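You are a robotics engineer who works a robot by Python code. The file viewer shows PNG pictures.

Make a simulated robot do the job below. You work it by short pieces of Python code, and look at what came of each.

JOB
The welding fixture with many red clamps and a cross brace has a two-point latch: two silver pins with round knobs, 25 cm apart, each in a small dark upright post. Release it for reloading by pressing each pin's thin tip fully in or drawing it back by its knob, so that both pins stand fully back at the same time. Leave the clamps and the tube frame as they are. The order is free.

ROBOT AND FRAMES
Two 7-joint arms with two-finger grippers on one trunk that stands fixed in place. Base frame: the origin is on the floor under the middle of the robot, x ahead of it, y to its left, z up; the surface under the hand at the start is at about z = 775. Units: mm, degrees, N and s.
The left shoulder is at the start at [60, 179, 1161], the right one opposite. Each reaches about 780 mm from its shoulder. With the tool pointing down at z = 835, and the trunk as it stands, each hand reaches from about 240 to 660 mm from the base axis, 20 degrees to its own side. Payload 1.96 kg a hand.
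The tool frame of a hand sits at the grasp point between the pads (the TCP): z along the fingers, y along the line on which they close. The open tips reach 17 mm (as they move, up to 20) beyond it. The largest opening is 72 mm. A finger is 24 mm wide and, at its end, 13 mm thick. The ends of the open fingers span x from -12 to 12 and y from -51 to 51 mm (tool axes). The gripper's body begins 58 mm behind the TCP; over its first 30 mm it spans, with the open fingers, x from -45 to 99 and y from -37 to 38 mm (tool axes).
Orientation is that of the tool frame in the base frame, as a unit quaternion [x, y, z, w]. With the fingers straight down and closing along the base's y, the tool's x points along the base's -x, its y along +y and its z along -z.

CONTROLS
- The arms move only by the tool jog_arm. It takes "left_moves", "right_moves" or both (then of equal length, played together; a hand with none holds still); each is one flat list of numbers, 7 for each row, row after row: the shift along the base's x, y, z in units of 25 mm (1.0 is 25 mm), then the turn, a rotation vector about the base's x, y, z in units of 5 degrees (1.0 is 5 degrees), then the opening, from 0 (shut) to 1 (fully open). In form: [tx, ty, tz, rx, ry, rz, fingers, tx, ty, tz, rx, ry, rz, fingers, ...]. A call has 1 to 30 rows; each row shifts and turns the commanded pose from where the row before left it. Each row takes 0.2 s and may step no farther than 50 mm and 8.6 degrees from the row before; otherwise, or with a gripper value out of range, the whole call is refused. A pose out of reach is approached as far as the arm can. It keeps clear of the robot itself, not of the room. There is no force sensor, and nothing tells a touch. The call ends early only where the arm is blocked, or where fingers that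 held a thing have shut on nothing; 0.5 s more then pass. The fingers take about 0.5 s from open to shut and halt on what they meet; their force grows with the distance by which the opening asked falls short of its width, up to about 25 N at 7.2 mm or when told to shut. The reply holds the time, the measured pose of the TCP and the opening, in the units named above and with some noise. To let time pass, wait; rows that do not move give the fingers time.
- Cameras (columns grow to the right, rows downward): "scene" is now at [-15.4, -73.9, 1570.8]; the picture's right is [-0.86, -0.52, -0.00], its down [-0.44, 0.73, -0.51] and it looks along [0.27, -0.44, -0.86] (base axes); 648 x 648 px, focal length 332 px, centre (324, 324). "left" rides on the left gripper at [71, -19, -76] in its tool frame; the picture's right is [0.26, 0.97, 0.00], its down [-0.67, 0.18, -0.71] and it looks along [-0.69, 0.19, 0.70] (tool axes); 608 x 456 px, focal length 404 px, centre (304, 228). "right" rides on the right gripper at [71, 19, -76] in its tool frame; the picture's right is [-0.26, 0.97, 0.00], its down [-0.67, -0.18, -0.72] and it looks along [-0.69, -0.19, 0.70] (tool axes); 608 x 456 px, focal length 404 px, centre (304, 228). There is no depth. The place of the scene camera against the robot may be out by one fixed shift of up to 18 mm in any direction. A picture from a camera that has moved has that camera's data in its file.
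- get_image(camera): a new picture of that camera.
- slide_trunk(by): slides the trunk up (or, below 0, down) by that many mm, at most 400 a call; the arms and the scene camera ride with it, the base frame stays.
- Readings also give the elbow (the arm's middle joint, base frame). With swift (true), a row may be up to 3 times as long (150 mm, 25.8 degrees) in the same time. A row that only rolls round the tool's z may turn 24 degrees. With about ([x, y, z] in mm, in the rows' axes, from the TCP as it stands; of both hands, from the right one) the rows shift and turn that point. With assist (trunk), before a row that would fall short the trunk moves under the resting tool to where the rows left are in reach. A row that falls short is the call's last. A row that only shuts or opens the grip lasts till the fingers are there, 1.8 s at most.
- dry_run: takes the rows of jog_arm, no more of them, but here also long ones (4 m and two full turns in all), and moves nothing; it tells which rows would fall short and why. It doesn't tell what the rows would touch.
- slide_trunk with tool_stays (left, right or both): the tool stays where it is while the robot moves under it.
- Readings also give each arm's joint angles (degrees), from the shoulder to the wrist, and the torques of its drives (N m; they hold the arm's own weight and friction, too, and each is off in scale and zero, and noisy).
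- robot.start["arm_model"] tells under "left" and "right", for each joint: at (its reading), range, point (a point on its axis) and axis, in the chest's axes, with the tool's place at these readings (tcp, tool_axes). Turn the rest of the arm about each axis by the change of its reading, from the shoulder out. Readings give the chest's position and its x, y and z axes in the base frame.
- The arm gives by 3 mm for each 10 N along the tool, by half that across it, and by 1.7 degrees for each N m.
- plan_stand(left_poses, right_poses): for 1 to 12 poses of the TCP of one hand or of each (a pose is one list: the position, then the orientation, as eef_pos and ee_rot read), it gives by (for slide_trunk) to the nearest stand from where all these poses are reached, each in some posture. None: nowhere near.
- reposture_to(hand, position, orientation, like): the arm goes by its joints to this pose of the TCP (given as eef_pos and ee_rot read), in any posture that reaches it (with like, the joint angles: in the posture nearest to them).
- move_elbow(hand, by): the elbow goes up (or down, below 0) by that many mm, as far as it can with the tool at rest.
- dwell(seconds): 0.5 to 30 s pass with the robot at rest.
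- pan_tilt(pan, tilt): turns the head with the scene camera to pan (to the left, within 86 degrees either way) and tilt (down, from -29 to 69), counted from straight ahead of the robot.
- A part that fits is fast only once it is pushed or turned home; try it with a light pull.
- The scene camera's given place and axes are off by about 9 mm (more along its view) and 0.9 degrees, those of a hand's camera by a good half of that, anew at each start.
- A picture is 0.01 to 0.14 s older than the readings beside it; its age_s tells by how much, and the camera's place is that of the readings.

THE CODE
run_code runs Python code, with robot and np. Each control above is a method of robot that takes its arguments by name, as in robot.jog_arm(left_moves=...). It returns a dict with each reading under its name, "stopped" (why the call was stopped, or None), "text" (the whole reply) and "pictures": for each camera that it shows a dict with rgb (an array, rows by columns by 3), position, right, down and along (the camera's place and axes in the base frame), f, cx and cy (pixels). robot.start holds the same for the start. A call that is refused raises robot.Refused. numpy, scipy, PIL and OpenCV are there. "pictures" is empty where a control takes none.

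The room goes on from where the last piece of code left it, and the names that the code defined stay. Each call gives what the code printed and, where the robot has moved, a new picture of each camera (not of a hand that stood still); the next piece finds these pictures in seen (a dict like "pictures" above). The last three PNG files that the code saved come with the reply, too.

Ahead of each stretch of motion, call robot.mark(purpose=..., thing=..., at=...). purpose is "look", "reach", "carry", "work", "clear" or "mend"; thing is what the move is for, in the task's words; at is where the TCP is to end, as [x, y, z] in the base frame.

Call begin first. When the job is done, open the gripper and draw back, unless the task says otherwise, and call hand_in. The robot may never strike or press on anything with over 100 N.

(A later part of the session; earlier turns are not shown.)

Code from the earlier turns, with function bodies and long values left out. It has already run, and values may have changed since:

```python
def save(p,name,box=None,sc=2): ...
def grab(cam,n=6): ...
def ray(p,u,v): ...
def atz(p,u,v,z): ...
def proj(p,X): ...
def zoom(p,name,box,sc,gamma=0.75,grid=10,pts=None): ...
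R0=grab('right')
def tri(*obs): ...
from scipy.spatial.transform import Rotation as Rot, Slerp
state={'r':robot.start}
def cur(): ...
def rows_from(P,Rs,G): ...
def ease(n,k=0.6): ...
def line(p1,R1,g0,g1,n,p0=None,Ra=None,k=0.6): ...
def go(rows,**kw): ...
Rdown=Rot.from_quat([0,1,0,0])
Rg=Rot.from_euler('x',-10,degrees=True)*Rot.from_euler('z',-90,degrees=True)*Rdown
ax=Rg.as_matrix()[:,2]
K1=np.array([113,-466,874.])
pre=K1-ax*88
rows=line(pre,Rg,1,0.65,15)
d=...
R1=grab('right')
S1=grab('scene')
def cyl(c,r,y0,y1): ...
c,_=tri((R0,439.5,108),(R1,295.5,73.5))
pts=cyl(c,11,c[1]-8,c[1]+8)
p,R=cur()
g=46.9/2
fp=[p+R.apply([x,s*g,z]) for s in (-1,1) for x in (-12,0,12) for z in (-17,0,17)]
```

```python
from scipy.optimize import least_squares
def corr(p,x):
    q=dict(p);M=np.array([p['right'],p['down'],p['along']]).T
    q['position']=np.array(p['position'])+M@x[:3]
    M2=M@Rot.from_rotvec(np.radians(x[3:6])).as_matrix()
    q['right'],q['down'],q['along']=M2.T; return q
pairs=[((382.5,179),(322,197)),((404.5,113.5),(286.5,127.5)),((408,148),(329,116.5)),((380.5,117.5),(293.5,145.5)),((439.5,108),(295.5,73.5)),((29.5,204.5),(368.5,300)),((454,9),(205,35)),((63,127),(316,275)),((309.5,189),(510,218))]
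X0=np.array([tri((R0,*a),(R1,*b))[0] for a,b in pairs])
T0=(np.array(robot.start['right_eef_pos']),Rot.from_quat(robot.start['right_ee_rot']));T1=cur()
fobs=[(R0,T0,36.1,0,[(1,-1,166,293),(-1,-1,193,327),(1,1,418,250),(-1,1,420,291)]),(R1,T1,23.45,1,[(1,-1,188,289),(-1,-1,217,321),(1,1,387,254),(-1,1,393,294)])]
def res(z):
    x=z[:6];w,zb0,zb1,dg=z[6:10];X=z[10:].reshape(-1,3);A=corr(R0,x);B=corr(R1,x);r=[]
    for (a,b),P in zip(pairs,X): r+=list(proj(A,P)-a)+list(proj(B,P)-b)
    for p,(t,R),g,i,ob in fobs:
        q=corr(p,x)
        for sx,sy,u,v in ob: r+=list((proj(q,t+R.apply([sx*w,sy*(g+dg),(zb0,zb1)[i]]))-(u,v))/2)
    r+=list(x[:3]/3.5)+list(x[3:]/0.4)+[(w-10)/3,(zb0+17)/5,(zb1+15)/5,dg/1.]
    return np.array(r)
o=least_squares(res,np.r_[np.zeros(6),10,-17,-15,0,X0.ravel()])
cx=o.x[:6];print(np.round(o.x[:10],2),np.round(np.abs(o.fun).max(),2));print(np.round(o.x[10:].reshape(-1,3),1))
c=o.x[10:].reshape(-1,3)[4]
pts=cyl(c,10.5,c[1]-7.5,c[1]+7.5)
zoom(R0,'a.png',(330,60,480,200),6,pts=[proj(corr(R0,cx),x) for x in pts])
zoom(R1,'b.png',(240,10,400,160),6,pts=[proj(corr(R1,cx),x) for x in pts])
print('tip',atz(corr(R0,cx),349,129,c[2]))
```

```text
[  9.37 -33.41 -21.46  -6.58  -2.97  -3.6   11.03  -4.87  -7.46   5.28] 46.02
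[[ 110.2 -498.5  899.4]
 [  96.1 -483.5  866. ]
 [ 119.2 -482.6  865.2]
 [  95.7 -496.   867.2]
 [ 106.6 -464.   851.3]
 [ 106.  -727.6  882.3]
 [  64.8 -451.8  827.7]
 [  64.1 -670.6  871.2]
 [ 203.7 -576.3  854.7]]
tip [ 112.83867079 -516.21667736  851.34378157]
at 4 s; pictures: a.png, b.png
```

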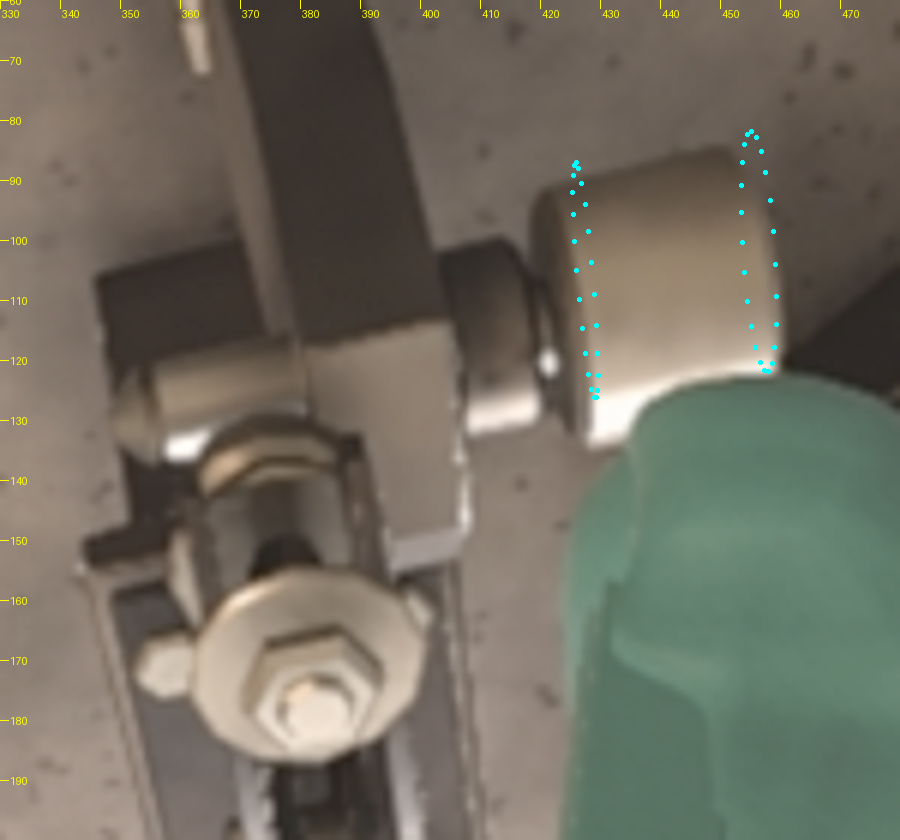

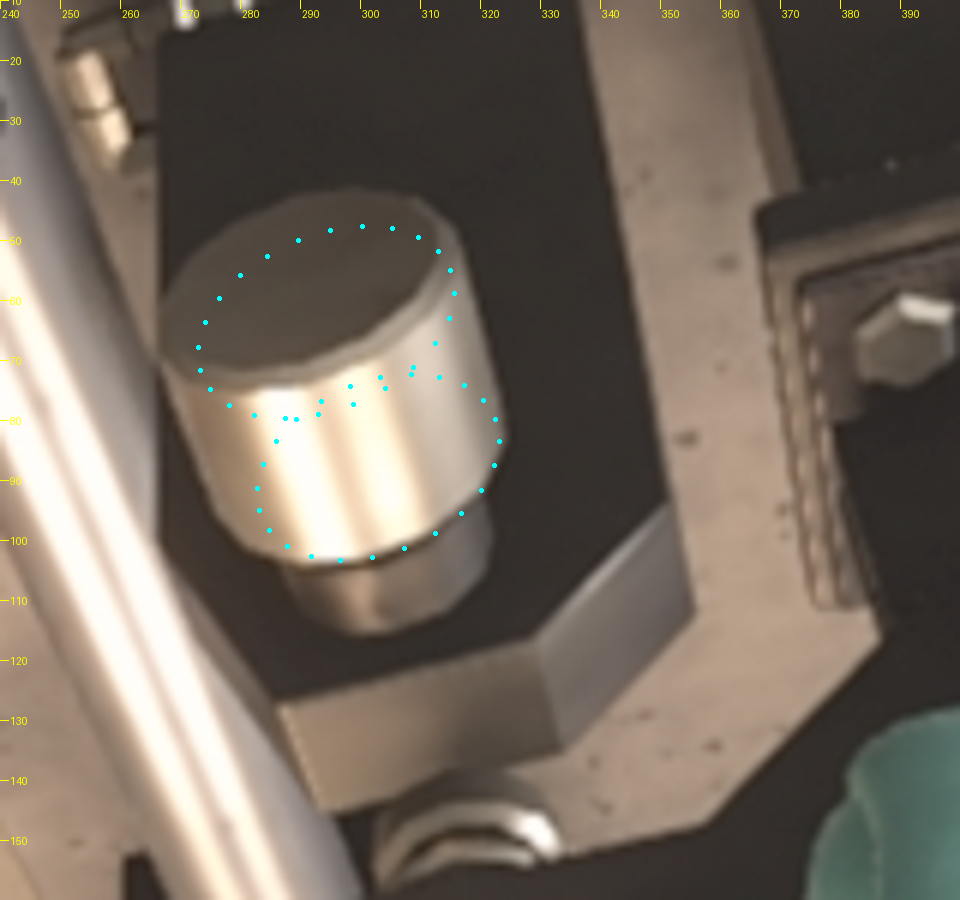

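```python
pairs=pairs[:8];X0=X0[:8]
o=least_squares(res,np.r_[np.zeros(6),10,-17,-15,0,X0.ravel()])
cx=o.x[:6];print(np.round(o.x[:10],2),np.round(o.fun,1));print(np.round(o.x[10:].reshape(-1,3),1))
c=o.x[10:].reshape(-1,3)[4]
pts=cyl(c,11,c[1]-7.5,c[1]+7.5)
zoom(R0,'a.png',(330,60,480,200),6,pts=[proj(corr(R0,cx),x) for x in pts])
zoom(R1,'b.png',(240,10,400,160),6,pts=[proj(corr(R1,cx),x) for x in pts])
print('tip',atz(corr(R0,cx),349,129,c[2]))
print('scene',atz(S1,364,329,c[2]),atz(S1,406.5,262,c[2]))
```

```text
[  5.98  -9.61 -19.44  -0.87  -1.56   0.28   9.   -17.11 -19.71   1.47] [-0.5  1.1 -0.9 -0.8 -0.3  0.7 -0.6 -0.4 -0.1  0.1 -0.1 -0.1 -0.7  1.3
 -1.3 -0.9 -0.9  1.6 -1.5 -0.9  0.2 -0.7  0.7  0.8  0.9 -1.2  1.5  0.6
 -0.   0.1 -0.2 -0.1 -6.3 -0.1 -4.4 -1.3  2.8 -1.8  4.3 -1.6  7.5 -0.2
  6.2 -0.1 -3.6  2.1 -1.7  1.4  1.7 -2.7 -5.6 -2.2 -3.9  0.7 -0.3 -0.
 -0.9  1.5]
[[ 112.2 -496.9  906.3]
 [ 100.5 -479.6  872.1]
 [ 122.7 -480.   871.9]
 [  99.8 -492.2  872. ]
 [ 111.3 -460.1  859. ]
 [ 105.2 -729.2  863.1]
 [  70.9 -444.2  832.5]
 [  65.2 -673.2  854. ]]
tip [ 109.83428904 -509.97644154  859.0084603 ]
scene [ 113.88571272 -477.05512219  859.0084603 ] [ 113.0672356  -731.93223087  859.0084603 ]
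at 4 s; pictures: a.png, b.png
```

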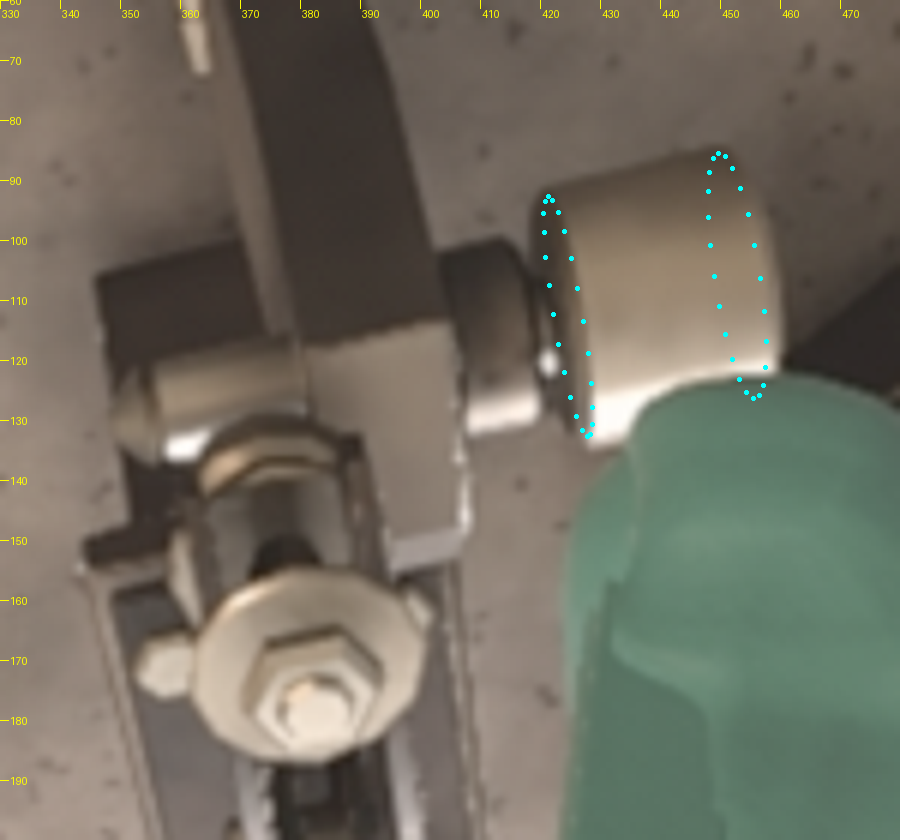

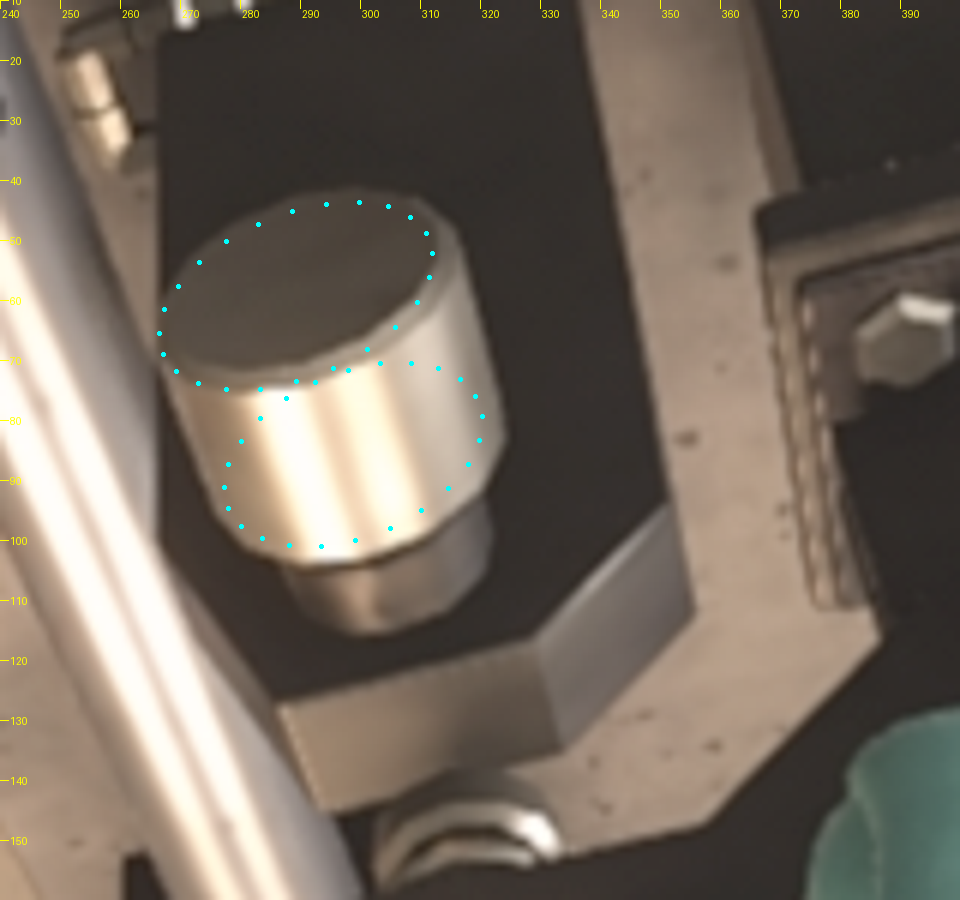

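```python
def res(z):
    x=z[:6];w,zb0,zb1,dg0,dg1=z[6:11];X=z[11:].reshape(-1,3);A=corr(R0,x);B=corr(R1,x);r=[]
    for (a,b),P in zip(pairs,X): r+=list(proj(A,P)-a)+list(proj(B,P)-b)
    for p,(t,R),g,i,ob in fobs:
        q=corr(p,x)
        for sx,sy,u,v in ob: r+=list((proj(q,t+R.apply([sx*w,sy*(g+(dg0,dg1)[i]),(zb0,zb1)[i]]))-(u,v))/2)
    r+=list(x[:3]/3.5)+list(x[3:]/0.4)+[(w-10)/3,(zb0+17)/8,(zb1+15)/8,dg0/10.,dg1/10.]
    r+=[(X[4,2]-X[5,2])/1.]
    return np.array(r)
o=least_squares(res,np.r_[np.zeros(6),10,-17,-15,0,0,X0.ravel()])
cx=o.x[:6];print(np.round(o.x[:11],2),np.round(o.fun,1));XX=o.x[11:].reshape(-1,3);print(np.round(XX,1))
c=XX[4]
pts=cyl(c,11,c[1]-7.5,c[1]+7.5)
zoom(R0,'a.png',(330,60,480,200),6,pts=[proj(corr(R0,cx),x) for x in pts])
zoom(R1,'b.png',(240,10,400,160),6,pts=[proj(corr(R1,cx),x) for x in pts])
print('tip',atz(corr(R0,cx),349,129,c[2]))
print('scene',atz(S1,364,329,c[2]),atz(S1,406.5,262,c[2]))
```

```text
[  2.45  -4.15  -3.28  -0.04  -0.07   0.07   7.62 -19.2  -20.68  -6.72
  -0.16] [ 0.1 -0.3  0.2  0.2  0.  -0.   0.   0.   0.2 -0.5  0.4  0.3 -0.3  0.7
 -0.7 -0.4 -0.7  1.3 -1.1 -0.7  0.1 -0.1  0.1  0.2  0.6 -0.8  1.   0.4
 -0.1  0.3 -0.3 -0.3 -3.4  0.1 -2.  -0.4 -2.9 -0.2 -1.3  0.1  3.5 -0.3
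  2.   0.2  2.1  0.2  2.7 -0.   0.7 -1.2 -0.9 -0.1 -0.2  0.2 -0.8 -0.3
 -0.7 -0.7 -0.   0.1]
[[ 112.8 -498.7  910.6]
 [ 102.1 -482.5  879.3]
 [ 122.2 -482.5  879.2]
 [ 101.8 -494.1  879. ]
 [ 111.6 -464.2  867.7]
 [ 111.3 -710.9  867.6]
 [  74.6 -450.1  843.2]
 [  73.7 -661.   859.4]]
tip [ 110.86616682 -510.15482911  867.65708473]
scene [ 112.31847158 -472.14929482  867.65708473] [ 111.50993937 -723.92951873  867.65708473]
at 4 s; pictures: a.png, b.png
```

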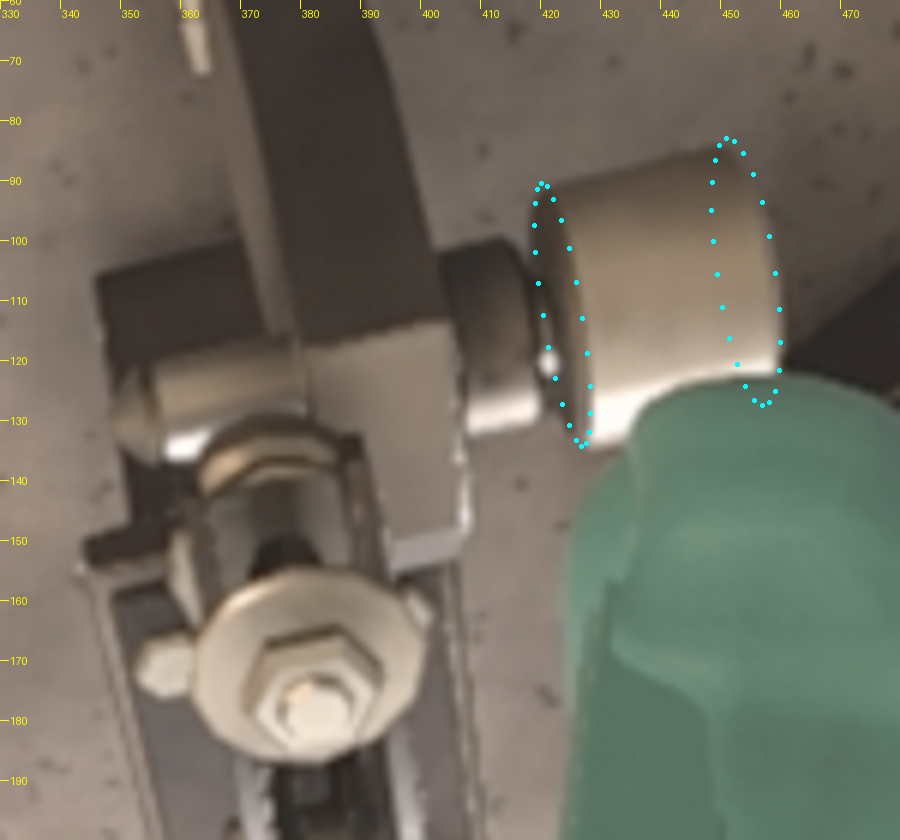

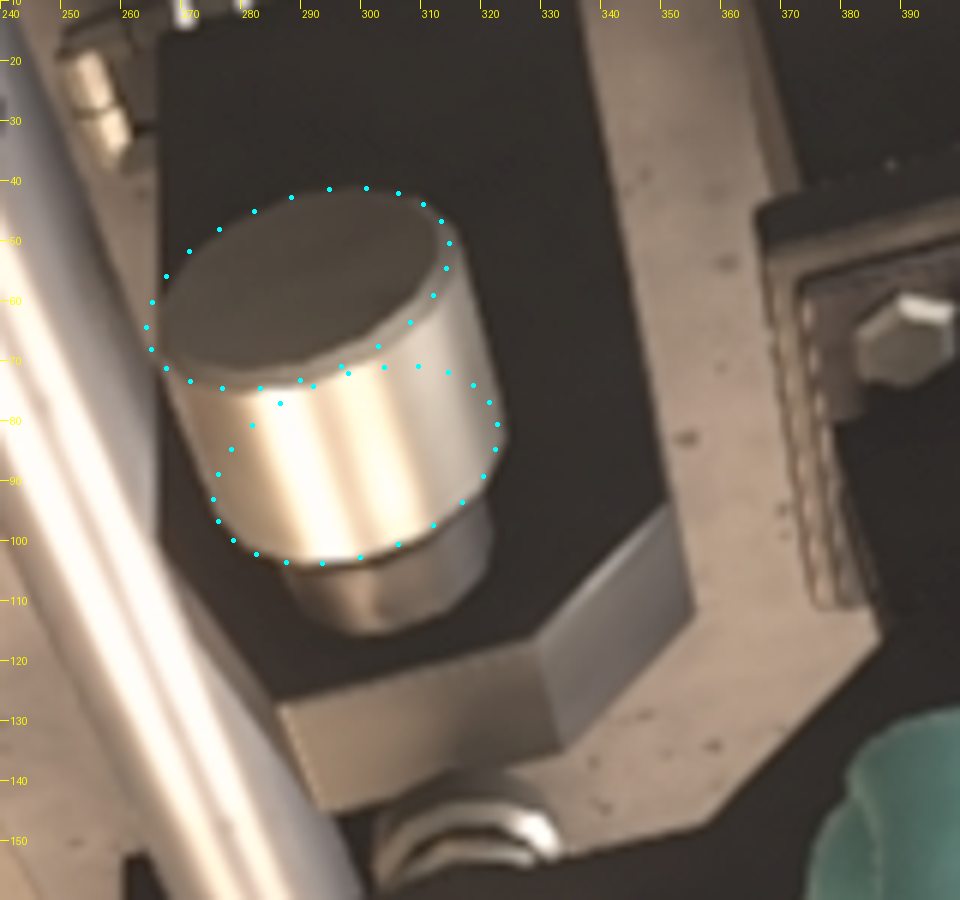

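```python
A=corr(R0,cx);B=corr(R1,cx)
print(tri((A,411,213),(B,500,11)),tri((A,345,155),(B,376,111)))
print(tri((A,402.5,210),(B,483,44)),tri((A,357.5,171),(B,391,67)))
zoom(R1,'a.png',(0,0,608,228),2.5,grid=20)
```

```text
(array([ 207.3, -480.2,  840.2]), [1.3, 1.3]) (array([ 144.6, -517.1,  842.5]), [0.0, 0.0])
(array([ 196.8, -487.4,  848.5]), [0.6, 0.6]) (array([ 161.3, -507.6,  830.4]), [7.3, 7.3])
at 4 s; pictures: a.png
```

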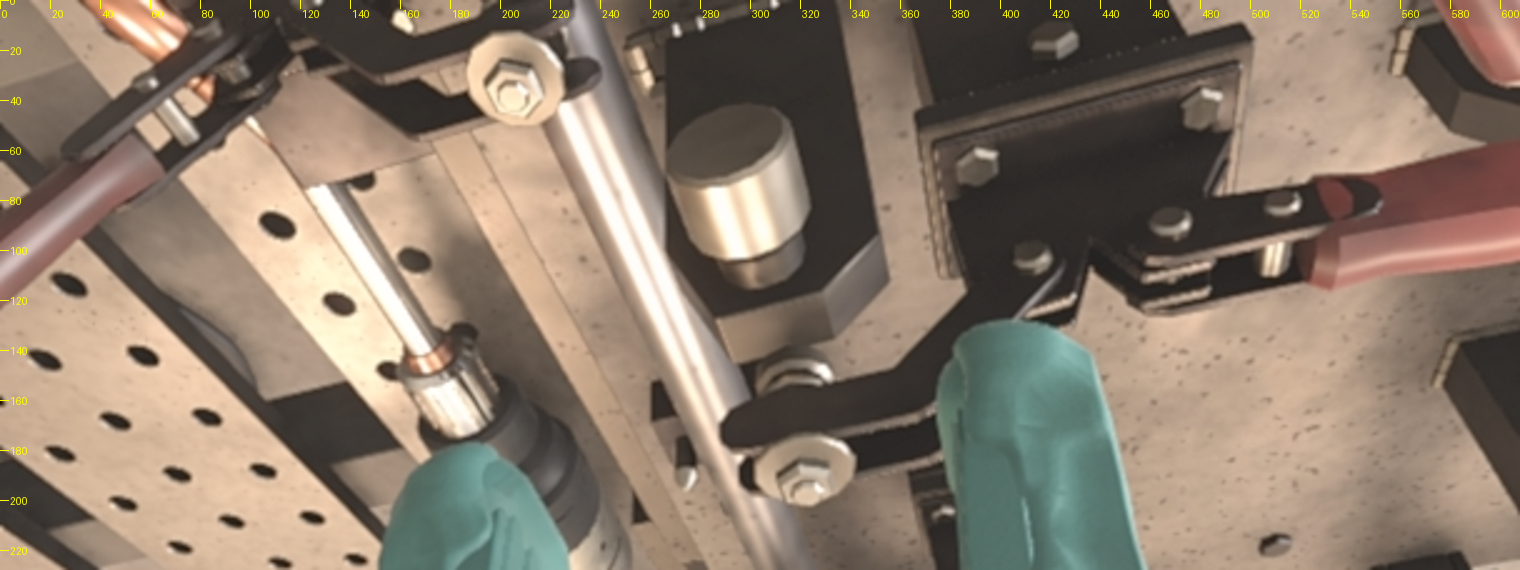

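```python
G1=np.array([111.6,-463,871.])
robot.mark(purpose='reach',thing='knob of the near latch pin',at=G1.tolist())
go(line(G1,Rg,0.65,0.56,8,k=0.8))
R2=grab('right')
zoom(R2,'a.png',(180,100,460,340),4,pts=[proj(corr(R2,cx),x) for x in pts],grid=20)
```

```text
stopped None t 6.5
  right_eef_pos [110.8, -462.0, 873.8]
  right_ee_rot [0.704, 0.705, -0.06, 0.062]
  right_finger_gap 40.7
  right_joint angles [77.7, 34.1, -1.1, 138.5, 25.1, -2.8, -13.7]
  right_joint torques [0.47, -8.72, -0.47, -1.34, 0.07, -0.21, -0.04]
  chest position [0.6, -2.1, 1159.7]
at 7 s; pictures: scene, right, a.png
```

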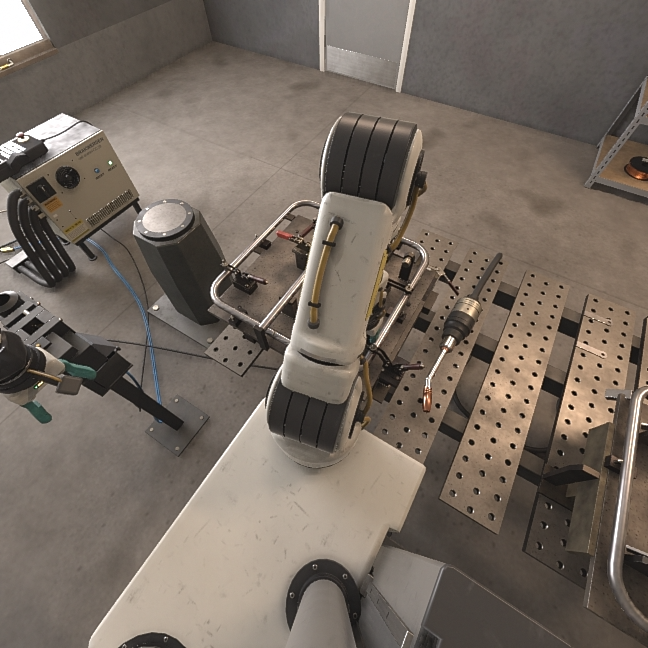

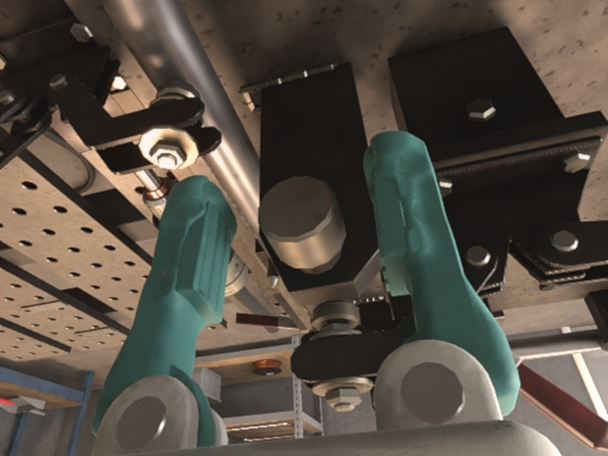

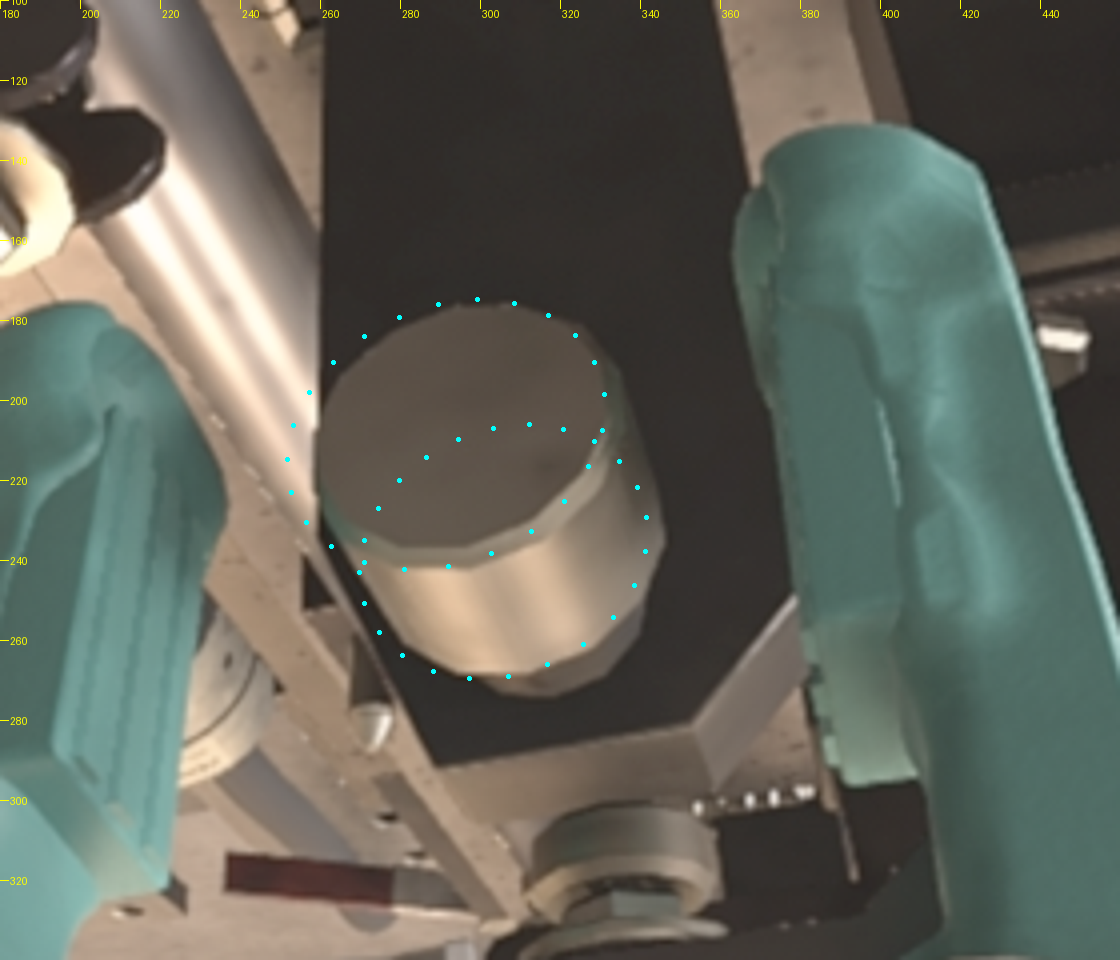

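```python
robot.mark(purpose='reach',thing='knob of the near latch pin',at=[112.3,-462.5,871])
go([1.3/25,-0.5/25,-2/25,0,0,0,0.42, 0,0,0,0,0,0,0.0])
R3=grab('right');P3=cur()[0]
print(state['r']['right_finger_gap'])
if 15<state['r']['right_finger_gap']<26:
    robot.mark(purpose='work',thing='draw the near latch pin back by its knob',at=(P3+[0,15,0]).tolist())
    rows=[]
    for dy in (2,4,4,3,2): rows+=[0,dy/25,0,0,0,0,0]
    go(rows)
    R4=grab('right');P4=cur()[0]
    zoom(R3,'a.png',(180,100,460,380),3.5,grid=20)
    zoom(R4,'b.png',(180,100,460,380),3.5,grid=20)
```

```text
stopped None t 7.4
  right_eef_pos [113.1, -461.7, 869.8]
  right_ee_rot [0.704, 0.705, -0.064, 0.061]
  right_finger_gap 16.0
  right_joint angles [76.5, 34.8, -1.6, 138.3, 25.5, -3.4, -13.4]
  right_joint torques [-0.05, -8.79, -1.17, -1.02, 0.16, -0.13, 0.02]
  chest position [0.8, -2.3, 1159.7]
16.0
stopped None t 8.8
  right_eef_pos [111.3, -446.8, 869.9]
  right_ee_rot [0.704, 0.705, -0.065, 0.062]
  right_finger_gap 16.0
  right_joint angles [77.5, 33.9, 0.1, 141.5, 25.3, -6.1, -12.8]
  right_joint torques [-0.08, -8.18, -0.23, -0.3, 0.11, 0.41, -0.02]
  chest position [0.9, -2.9, 1160.1]
at 9 s; pictures: scene, right, a.png, b.png
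```

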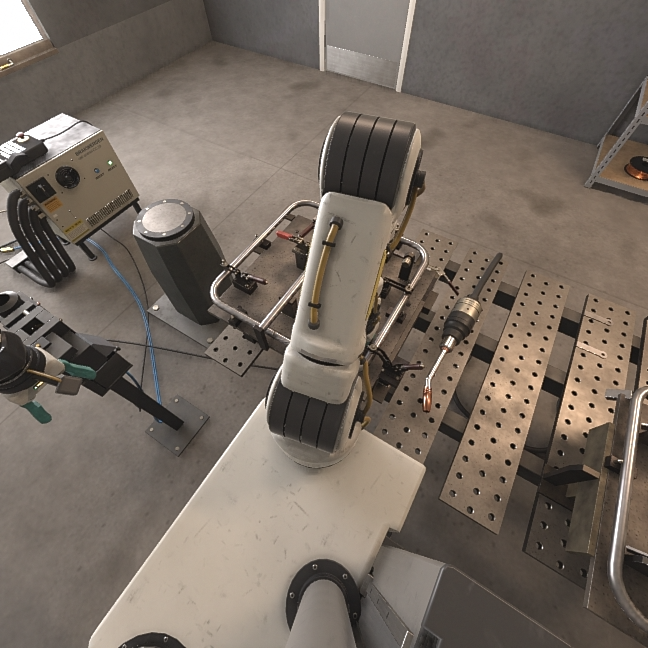

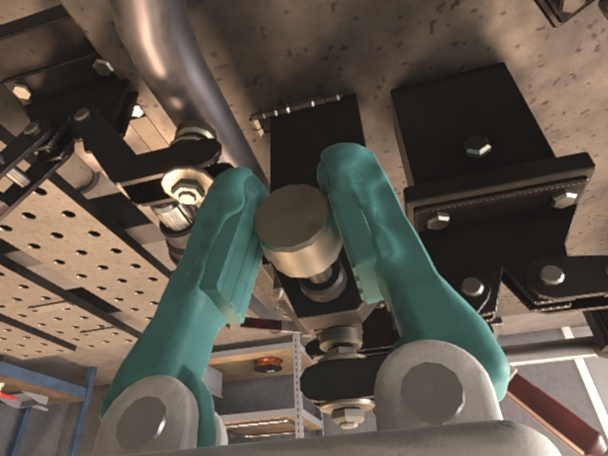

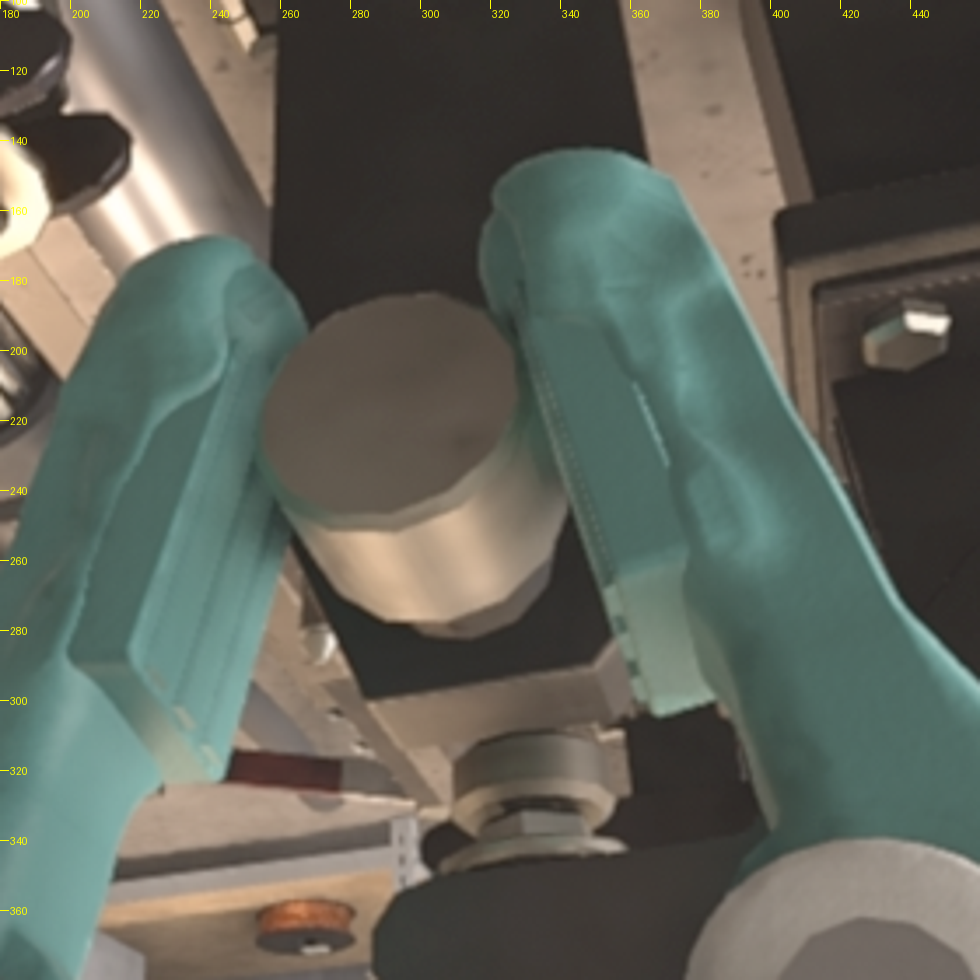

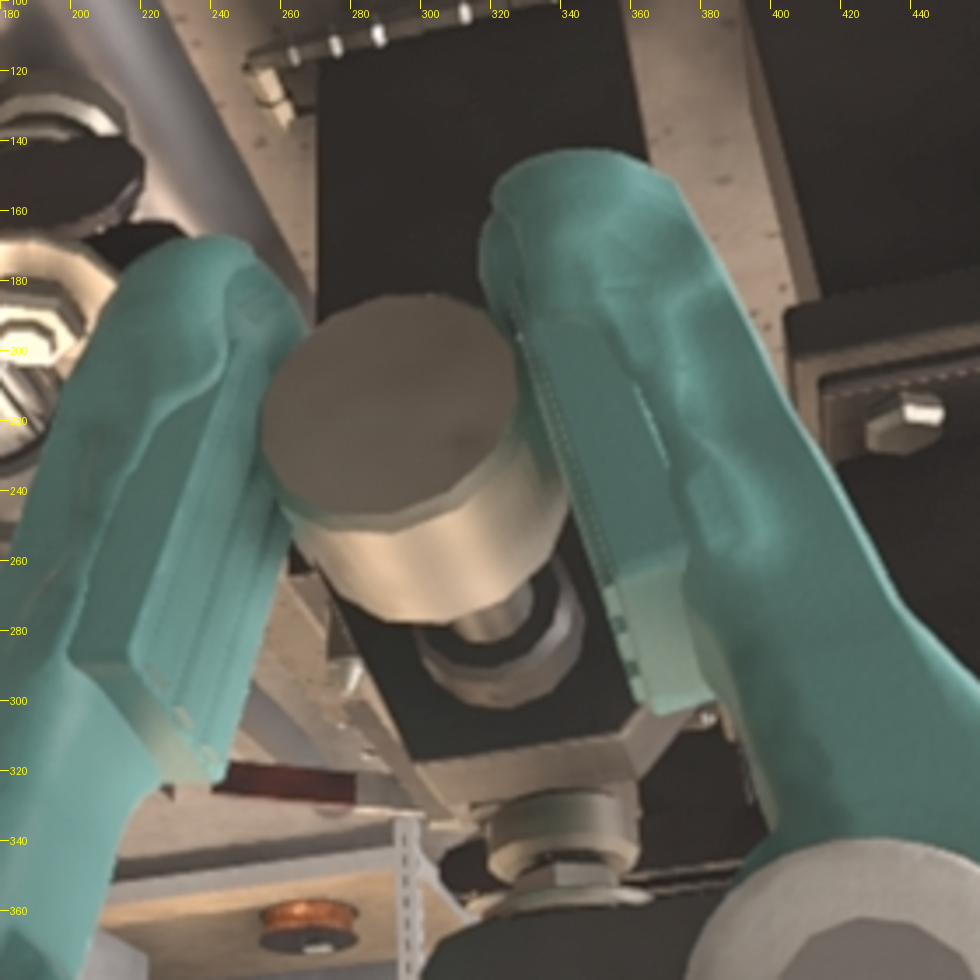

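```python
print(tri((corr(R1,cx),286.5,127.5),(corr(R2,cx),289,291.5),(corr(R0,cx),404.5,113.5)))
print(atz(corr(R3,cx),284.5,299.5,879.3),atz(corr(R4,cx),298,317,879.3))
robot.mark(purpose='work',thing='draw the near latch pin back by its knob',at=(P4+[0,3,0]).tolist())
go([0,1.5/25,0,0,0,0,0]*2)
R5=grab('right');P5=cur()[0]
zoom(R5,'b.png',(180,100,460,380),3.5,grid=20)
```

```text
(array([ 102.5, -482.6,  879.1]), [0.3, 0.5, 0.2])
[ 102.16519857 -483.70772741  879.3       ] [ 104.04604746 -477.92595498  879.3       ]
stopped None t 9.6
  right_eef_pos [112.8, -445.0, 870.3]
  right_ee_rot [0.704, 0.704, -0.064, 0.062]
  right_finger_gap 16.0
  right_joint angles [77.7, 33.8, 0.4, 141.9, 25.2, -6.3, -12.7]
  right_joint torques [0.7, -9.27, -0.35, 0.22, 0.09, 0.12, -0.01]
  chest position [1.1, -3.0, 1160.1]
at 10 s; pictures: scene, b.png
```

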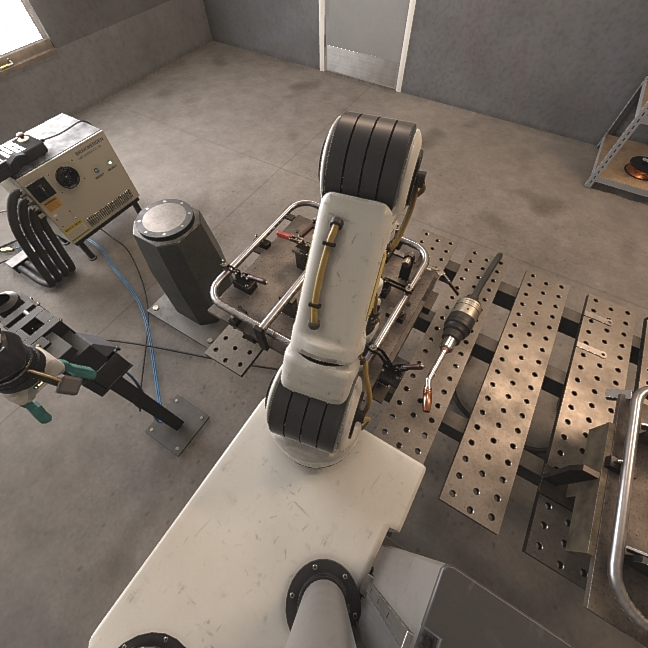

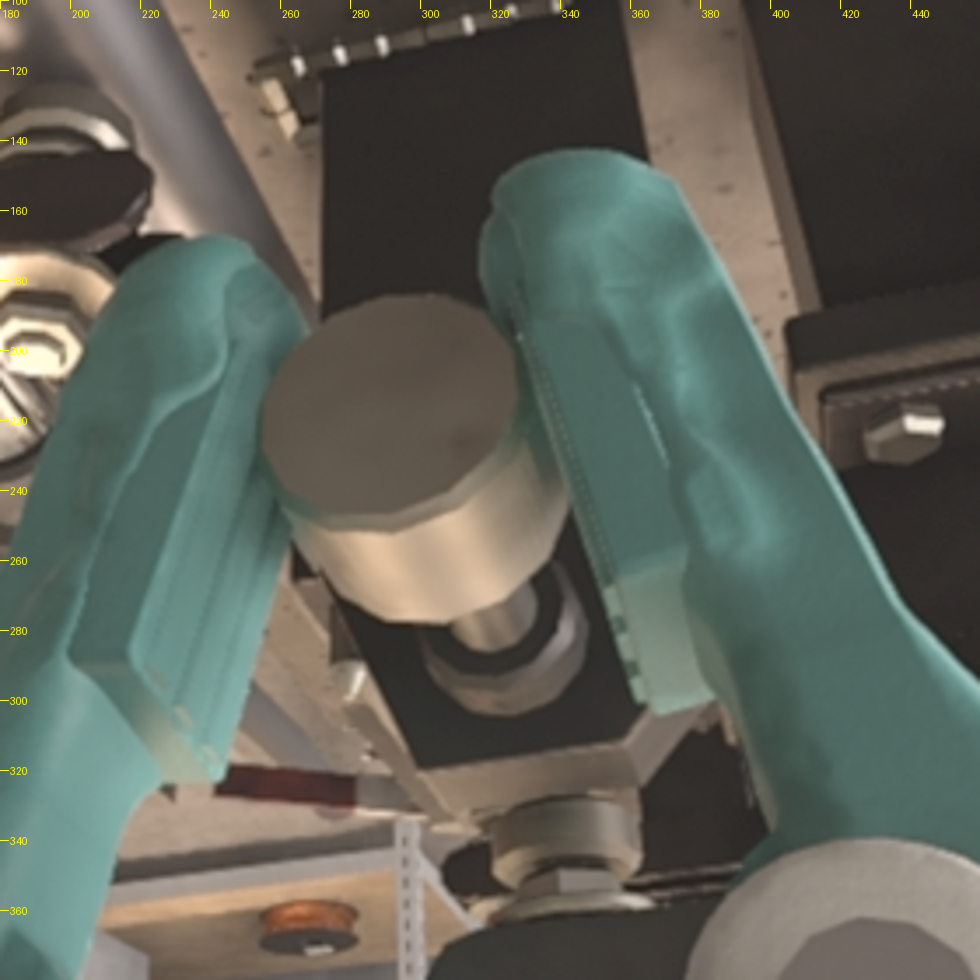

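```python
import cv2
def gray(p): return cv2.createCLAHE(3.0,(4,4)).apply(cv2.cvtColor((255*(p['rgb']/255.)**0.7).astype(np.uint8),cv2.COLOR_RGB2GRAY))
def track(a,b,P,guess=None):
    P=np.float32(P).reshape(-1,1,2)
    Q,st,er=cv2.calcOpticalFlowPyrLK(gray(a),gray(b),P,None if guess is None else np.float32(guess).reshape(-1,1,2).copy(),winSize=(17,17),maxLevel=3 if guess is None else 1,flags=0 if guess is None else cv2.OPTFLOW_USE_INITIAL_FLOW)
    return Q.reshape(-1,2)
for n,p in (('R2',R2),('R3',R3),('R4',R4),('R5',R5)): print(n,np.round(p['position'],1),np.round(p['along'],4))
zoom(R3,'a.png',(0,0,608,456),2.5,grid=20)
zoom(R5,'b.png',(0,0,608,456),2.5,grid=20)
P=[(298,317),(357.5,310),(438,221),(566,198),(552,274),(478,147),(103,67),(22,92),(265,365),(355,94),(390,89),(186,196),(300,240)]
print(np.round(track(R4,R5,P)-P,2))
```

```text
R2 [ 130.4 -378.6  935.2] [-0.1857 -0.8007 -0.5695]
R3 [ 131.7 -378.8  932.6] [-0.1902 -0.8031 -0.5648]
R4 [ 132.4 -361.8  931. ] [-0.1895 -0.8035 -0.5644]
R5 [ 132.  -360.7  933. ] [-0.1905 -0.8029 -0.5649]
[[ 1.49  1.87]
 [ 1.02  2.11]
 [-0.14  2.96]
 [-1.65  3.23]
 [-1.58  2.5 ]
 [-0.51  3.56]
 [ 3.14  4.11]
 [ 3.27  3.69]
 [-0.11  0.34]
 [ 0.64  3.18]
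 [ 0.17  3.37]
 [ 2.37  3.33]
 [-0.27  0.07]]
at 10 s; pictures: a.png, b.png
```

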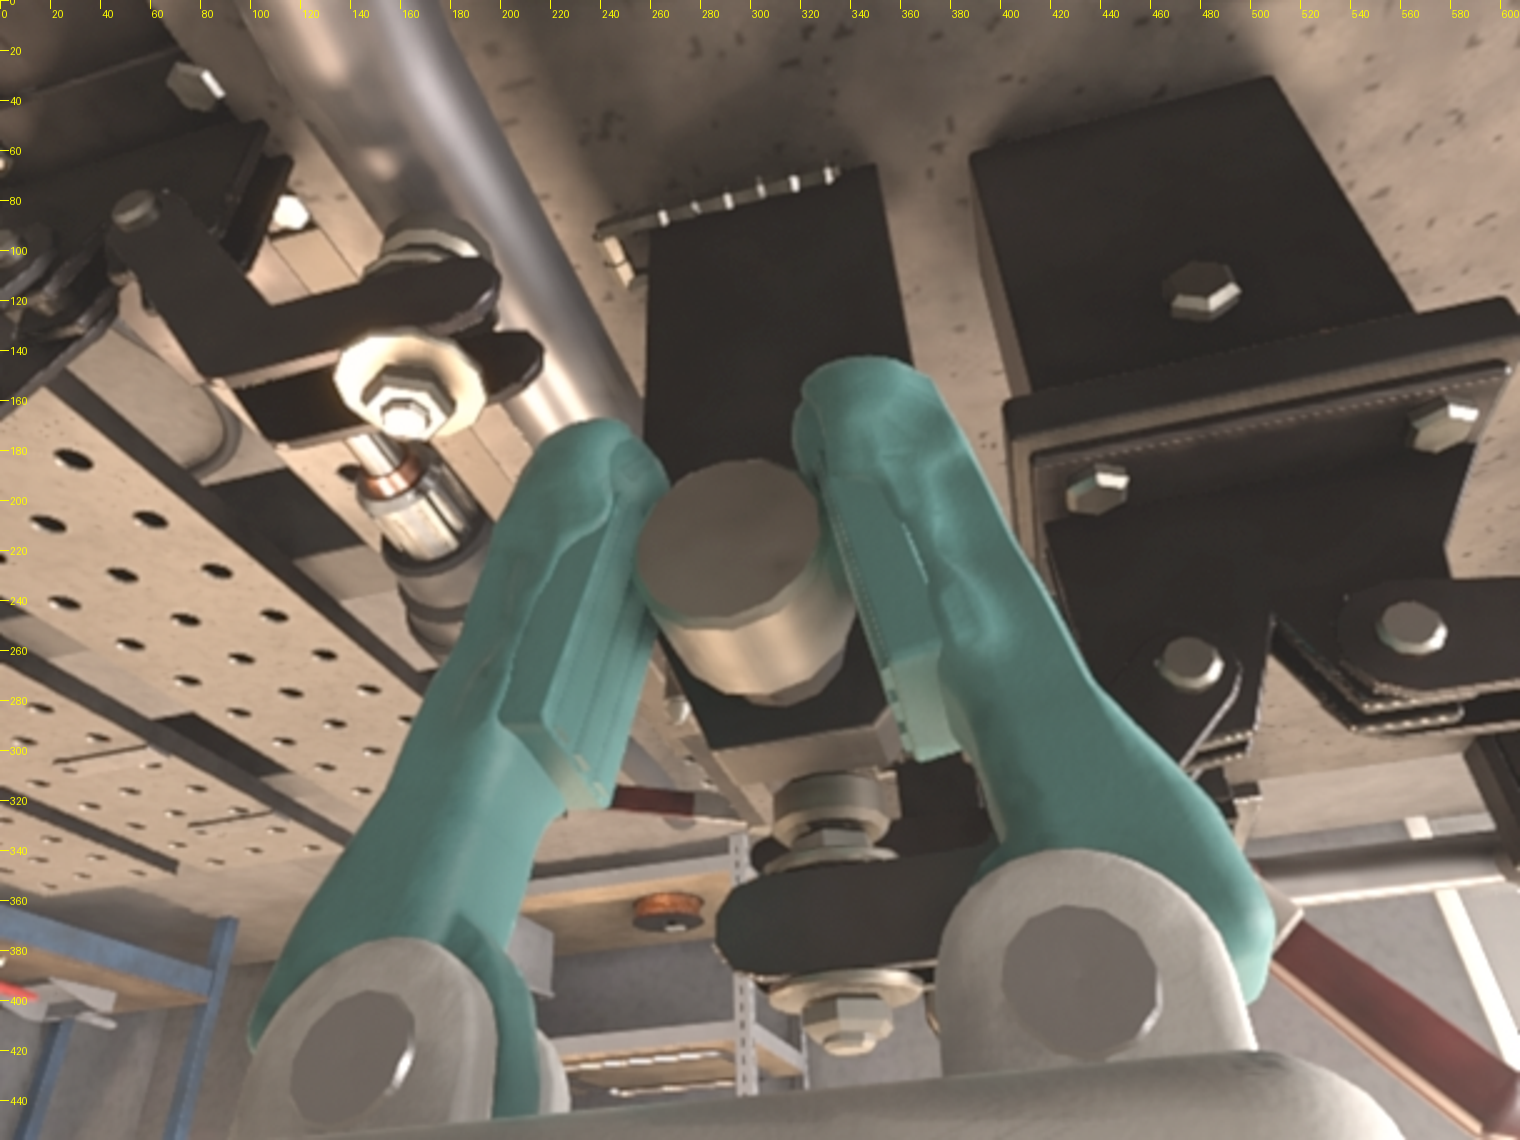

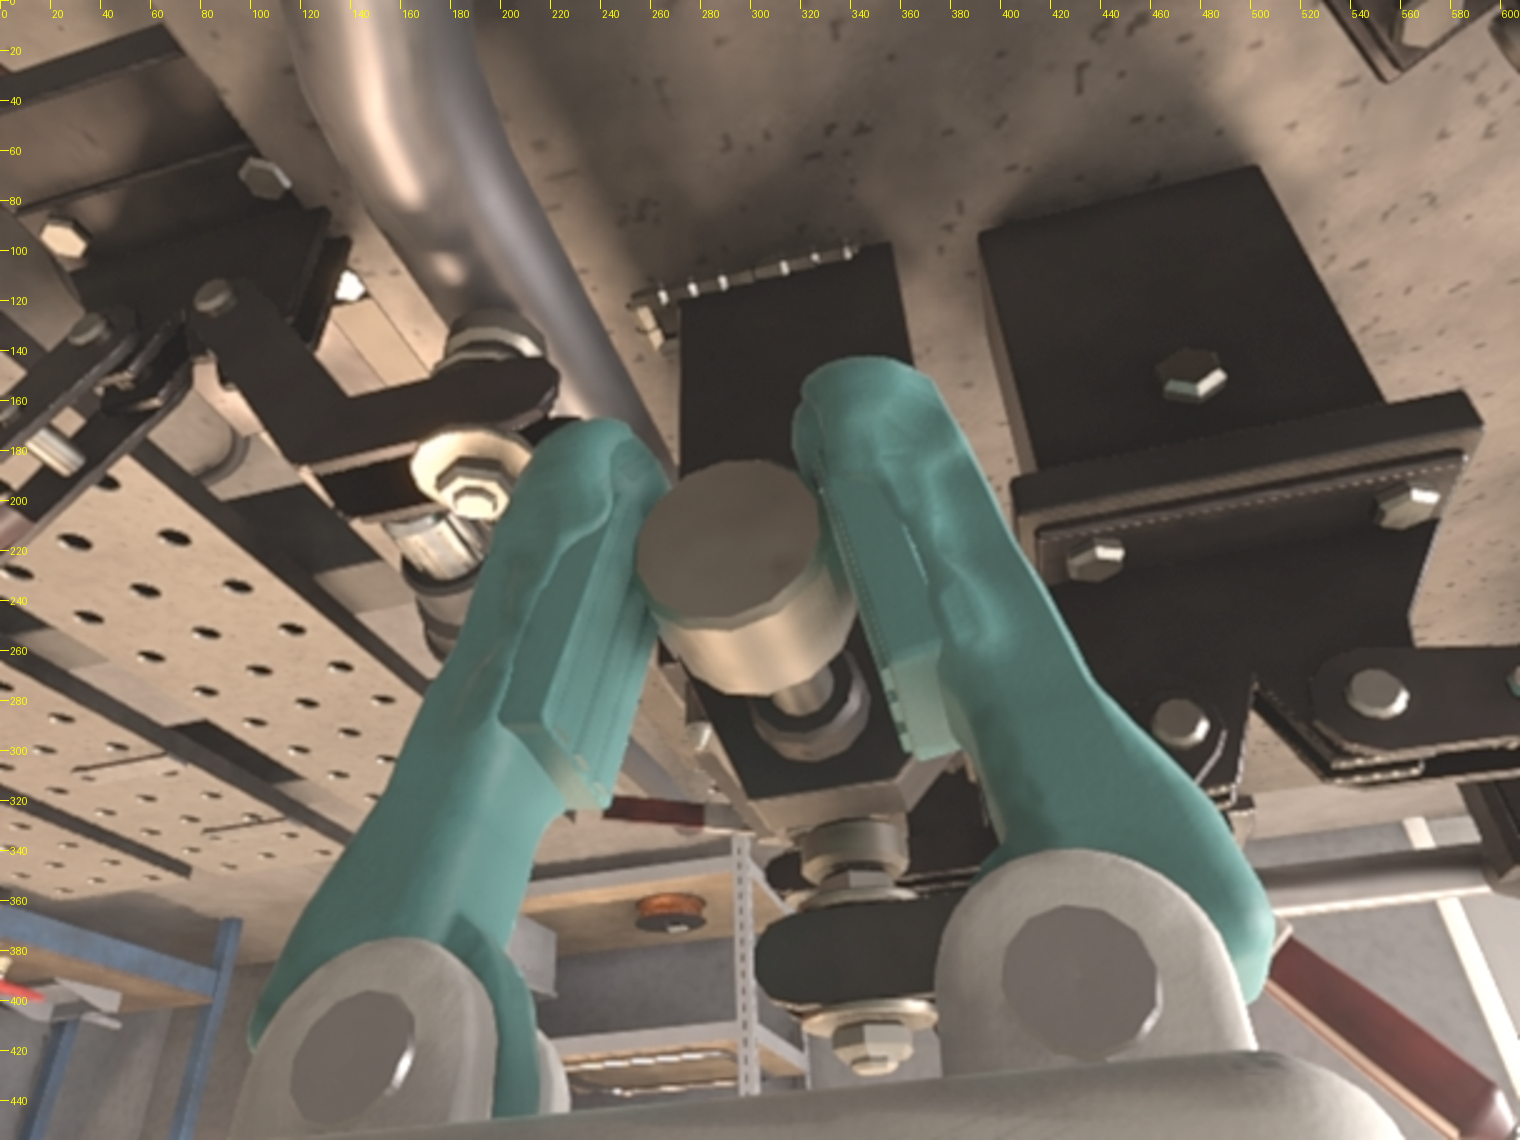

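```python
robot.mark(purpose='work',thing='draw the near latch pin back by its knob',at=(P5+[0,2.5,0]).tolist())
go([0,1.25/25,0,0,0,0,0]*2)
R6=grab('right');P6=cur()[0]
Q=track(R4,R5,P)
print(np.round(track(R5,R6,Q)-Q,2))
zoom(R6,'b.png',(180,100,460,380),3.5,grid=20)
```

```text
stopped None t 10.3
  right_eef_pos [112.8, -445.0, 870.3]
  right_ee_rot [0.704, 0.704, -0.066, 0.061]
  right_finger_gap 16.0
  right_joint angles [77.8, 33.7, 0.5, 142.2, 25.1, -6.6, -12.7]
  right_joint torques [0.06, -6.97, 0.38, 3.73, 0.16, 1.61, 0.01]
  chest position [1.4, -3.9, 1159.9]
[[-0.05 -0.05]
 [-0.02 -0.05]
 [-0.03 -0.12]
 [-0.04 -0.14]
 [-0.05 -0.11]
 [-0.02 -0.16]
 [-0.23 -0.25]
 [-0.15 -0.11]
 [ 0.15 -0.58]
 [-0.05 -0.27]
 [-0.04 -0.26]
 [-0.06 -0.02]
 [ 0.69 -0.13]]
at 10 s; pictures: scene, b.png
```

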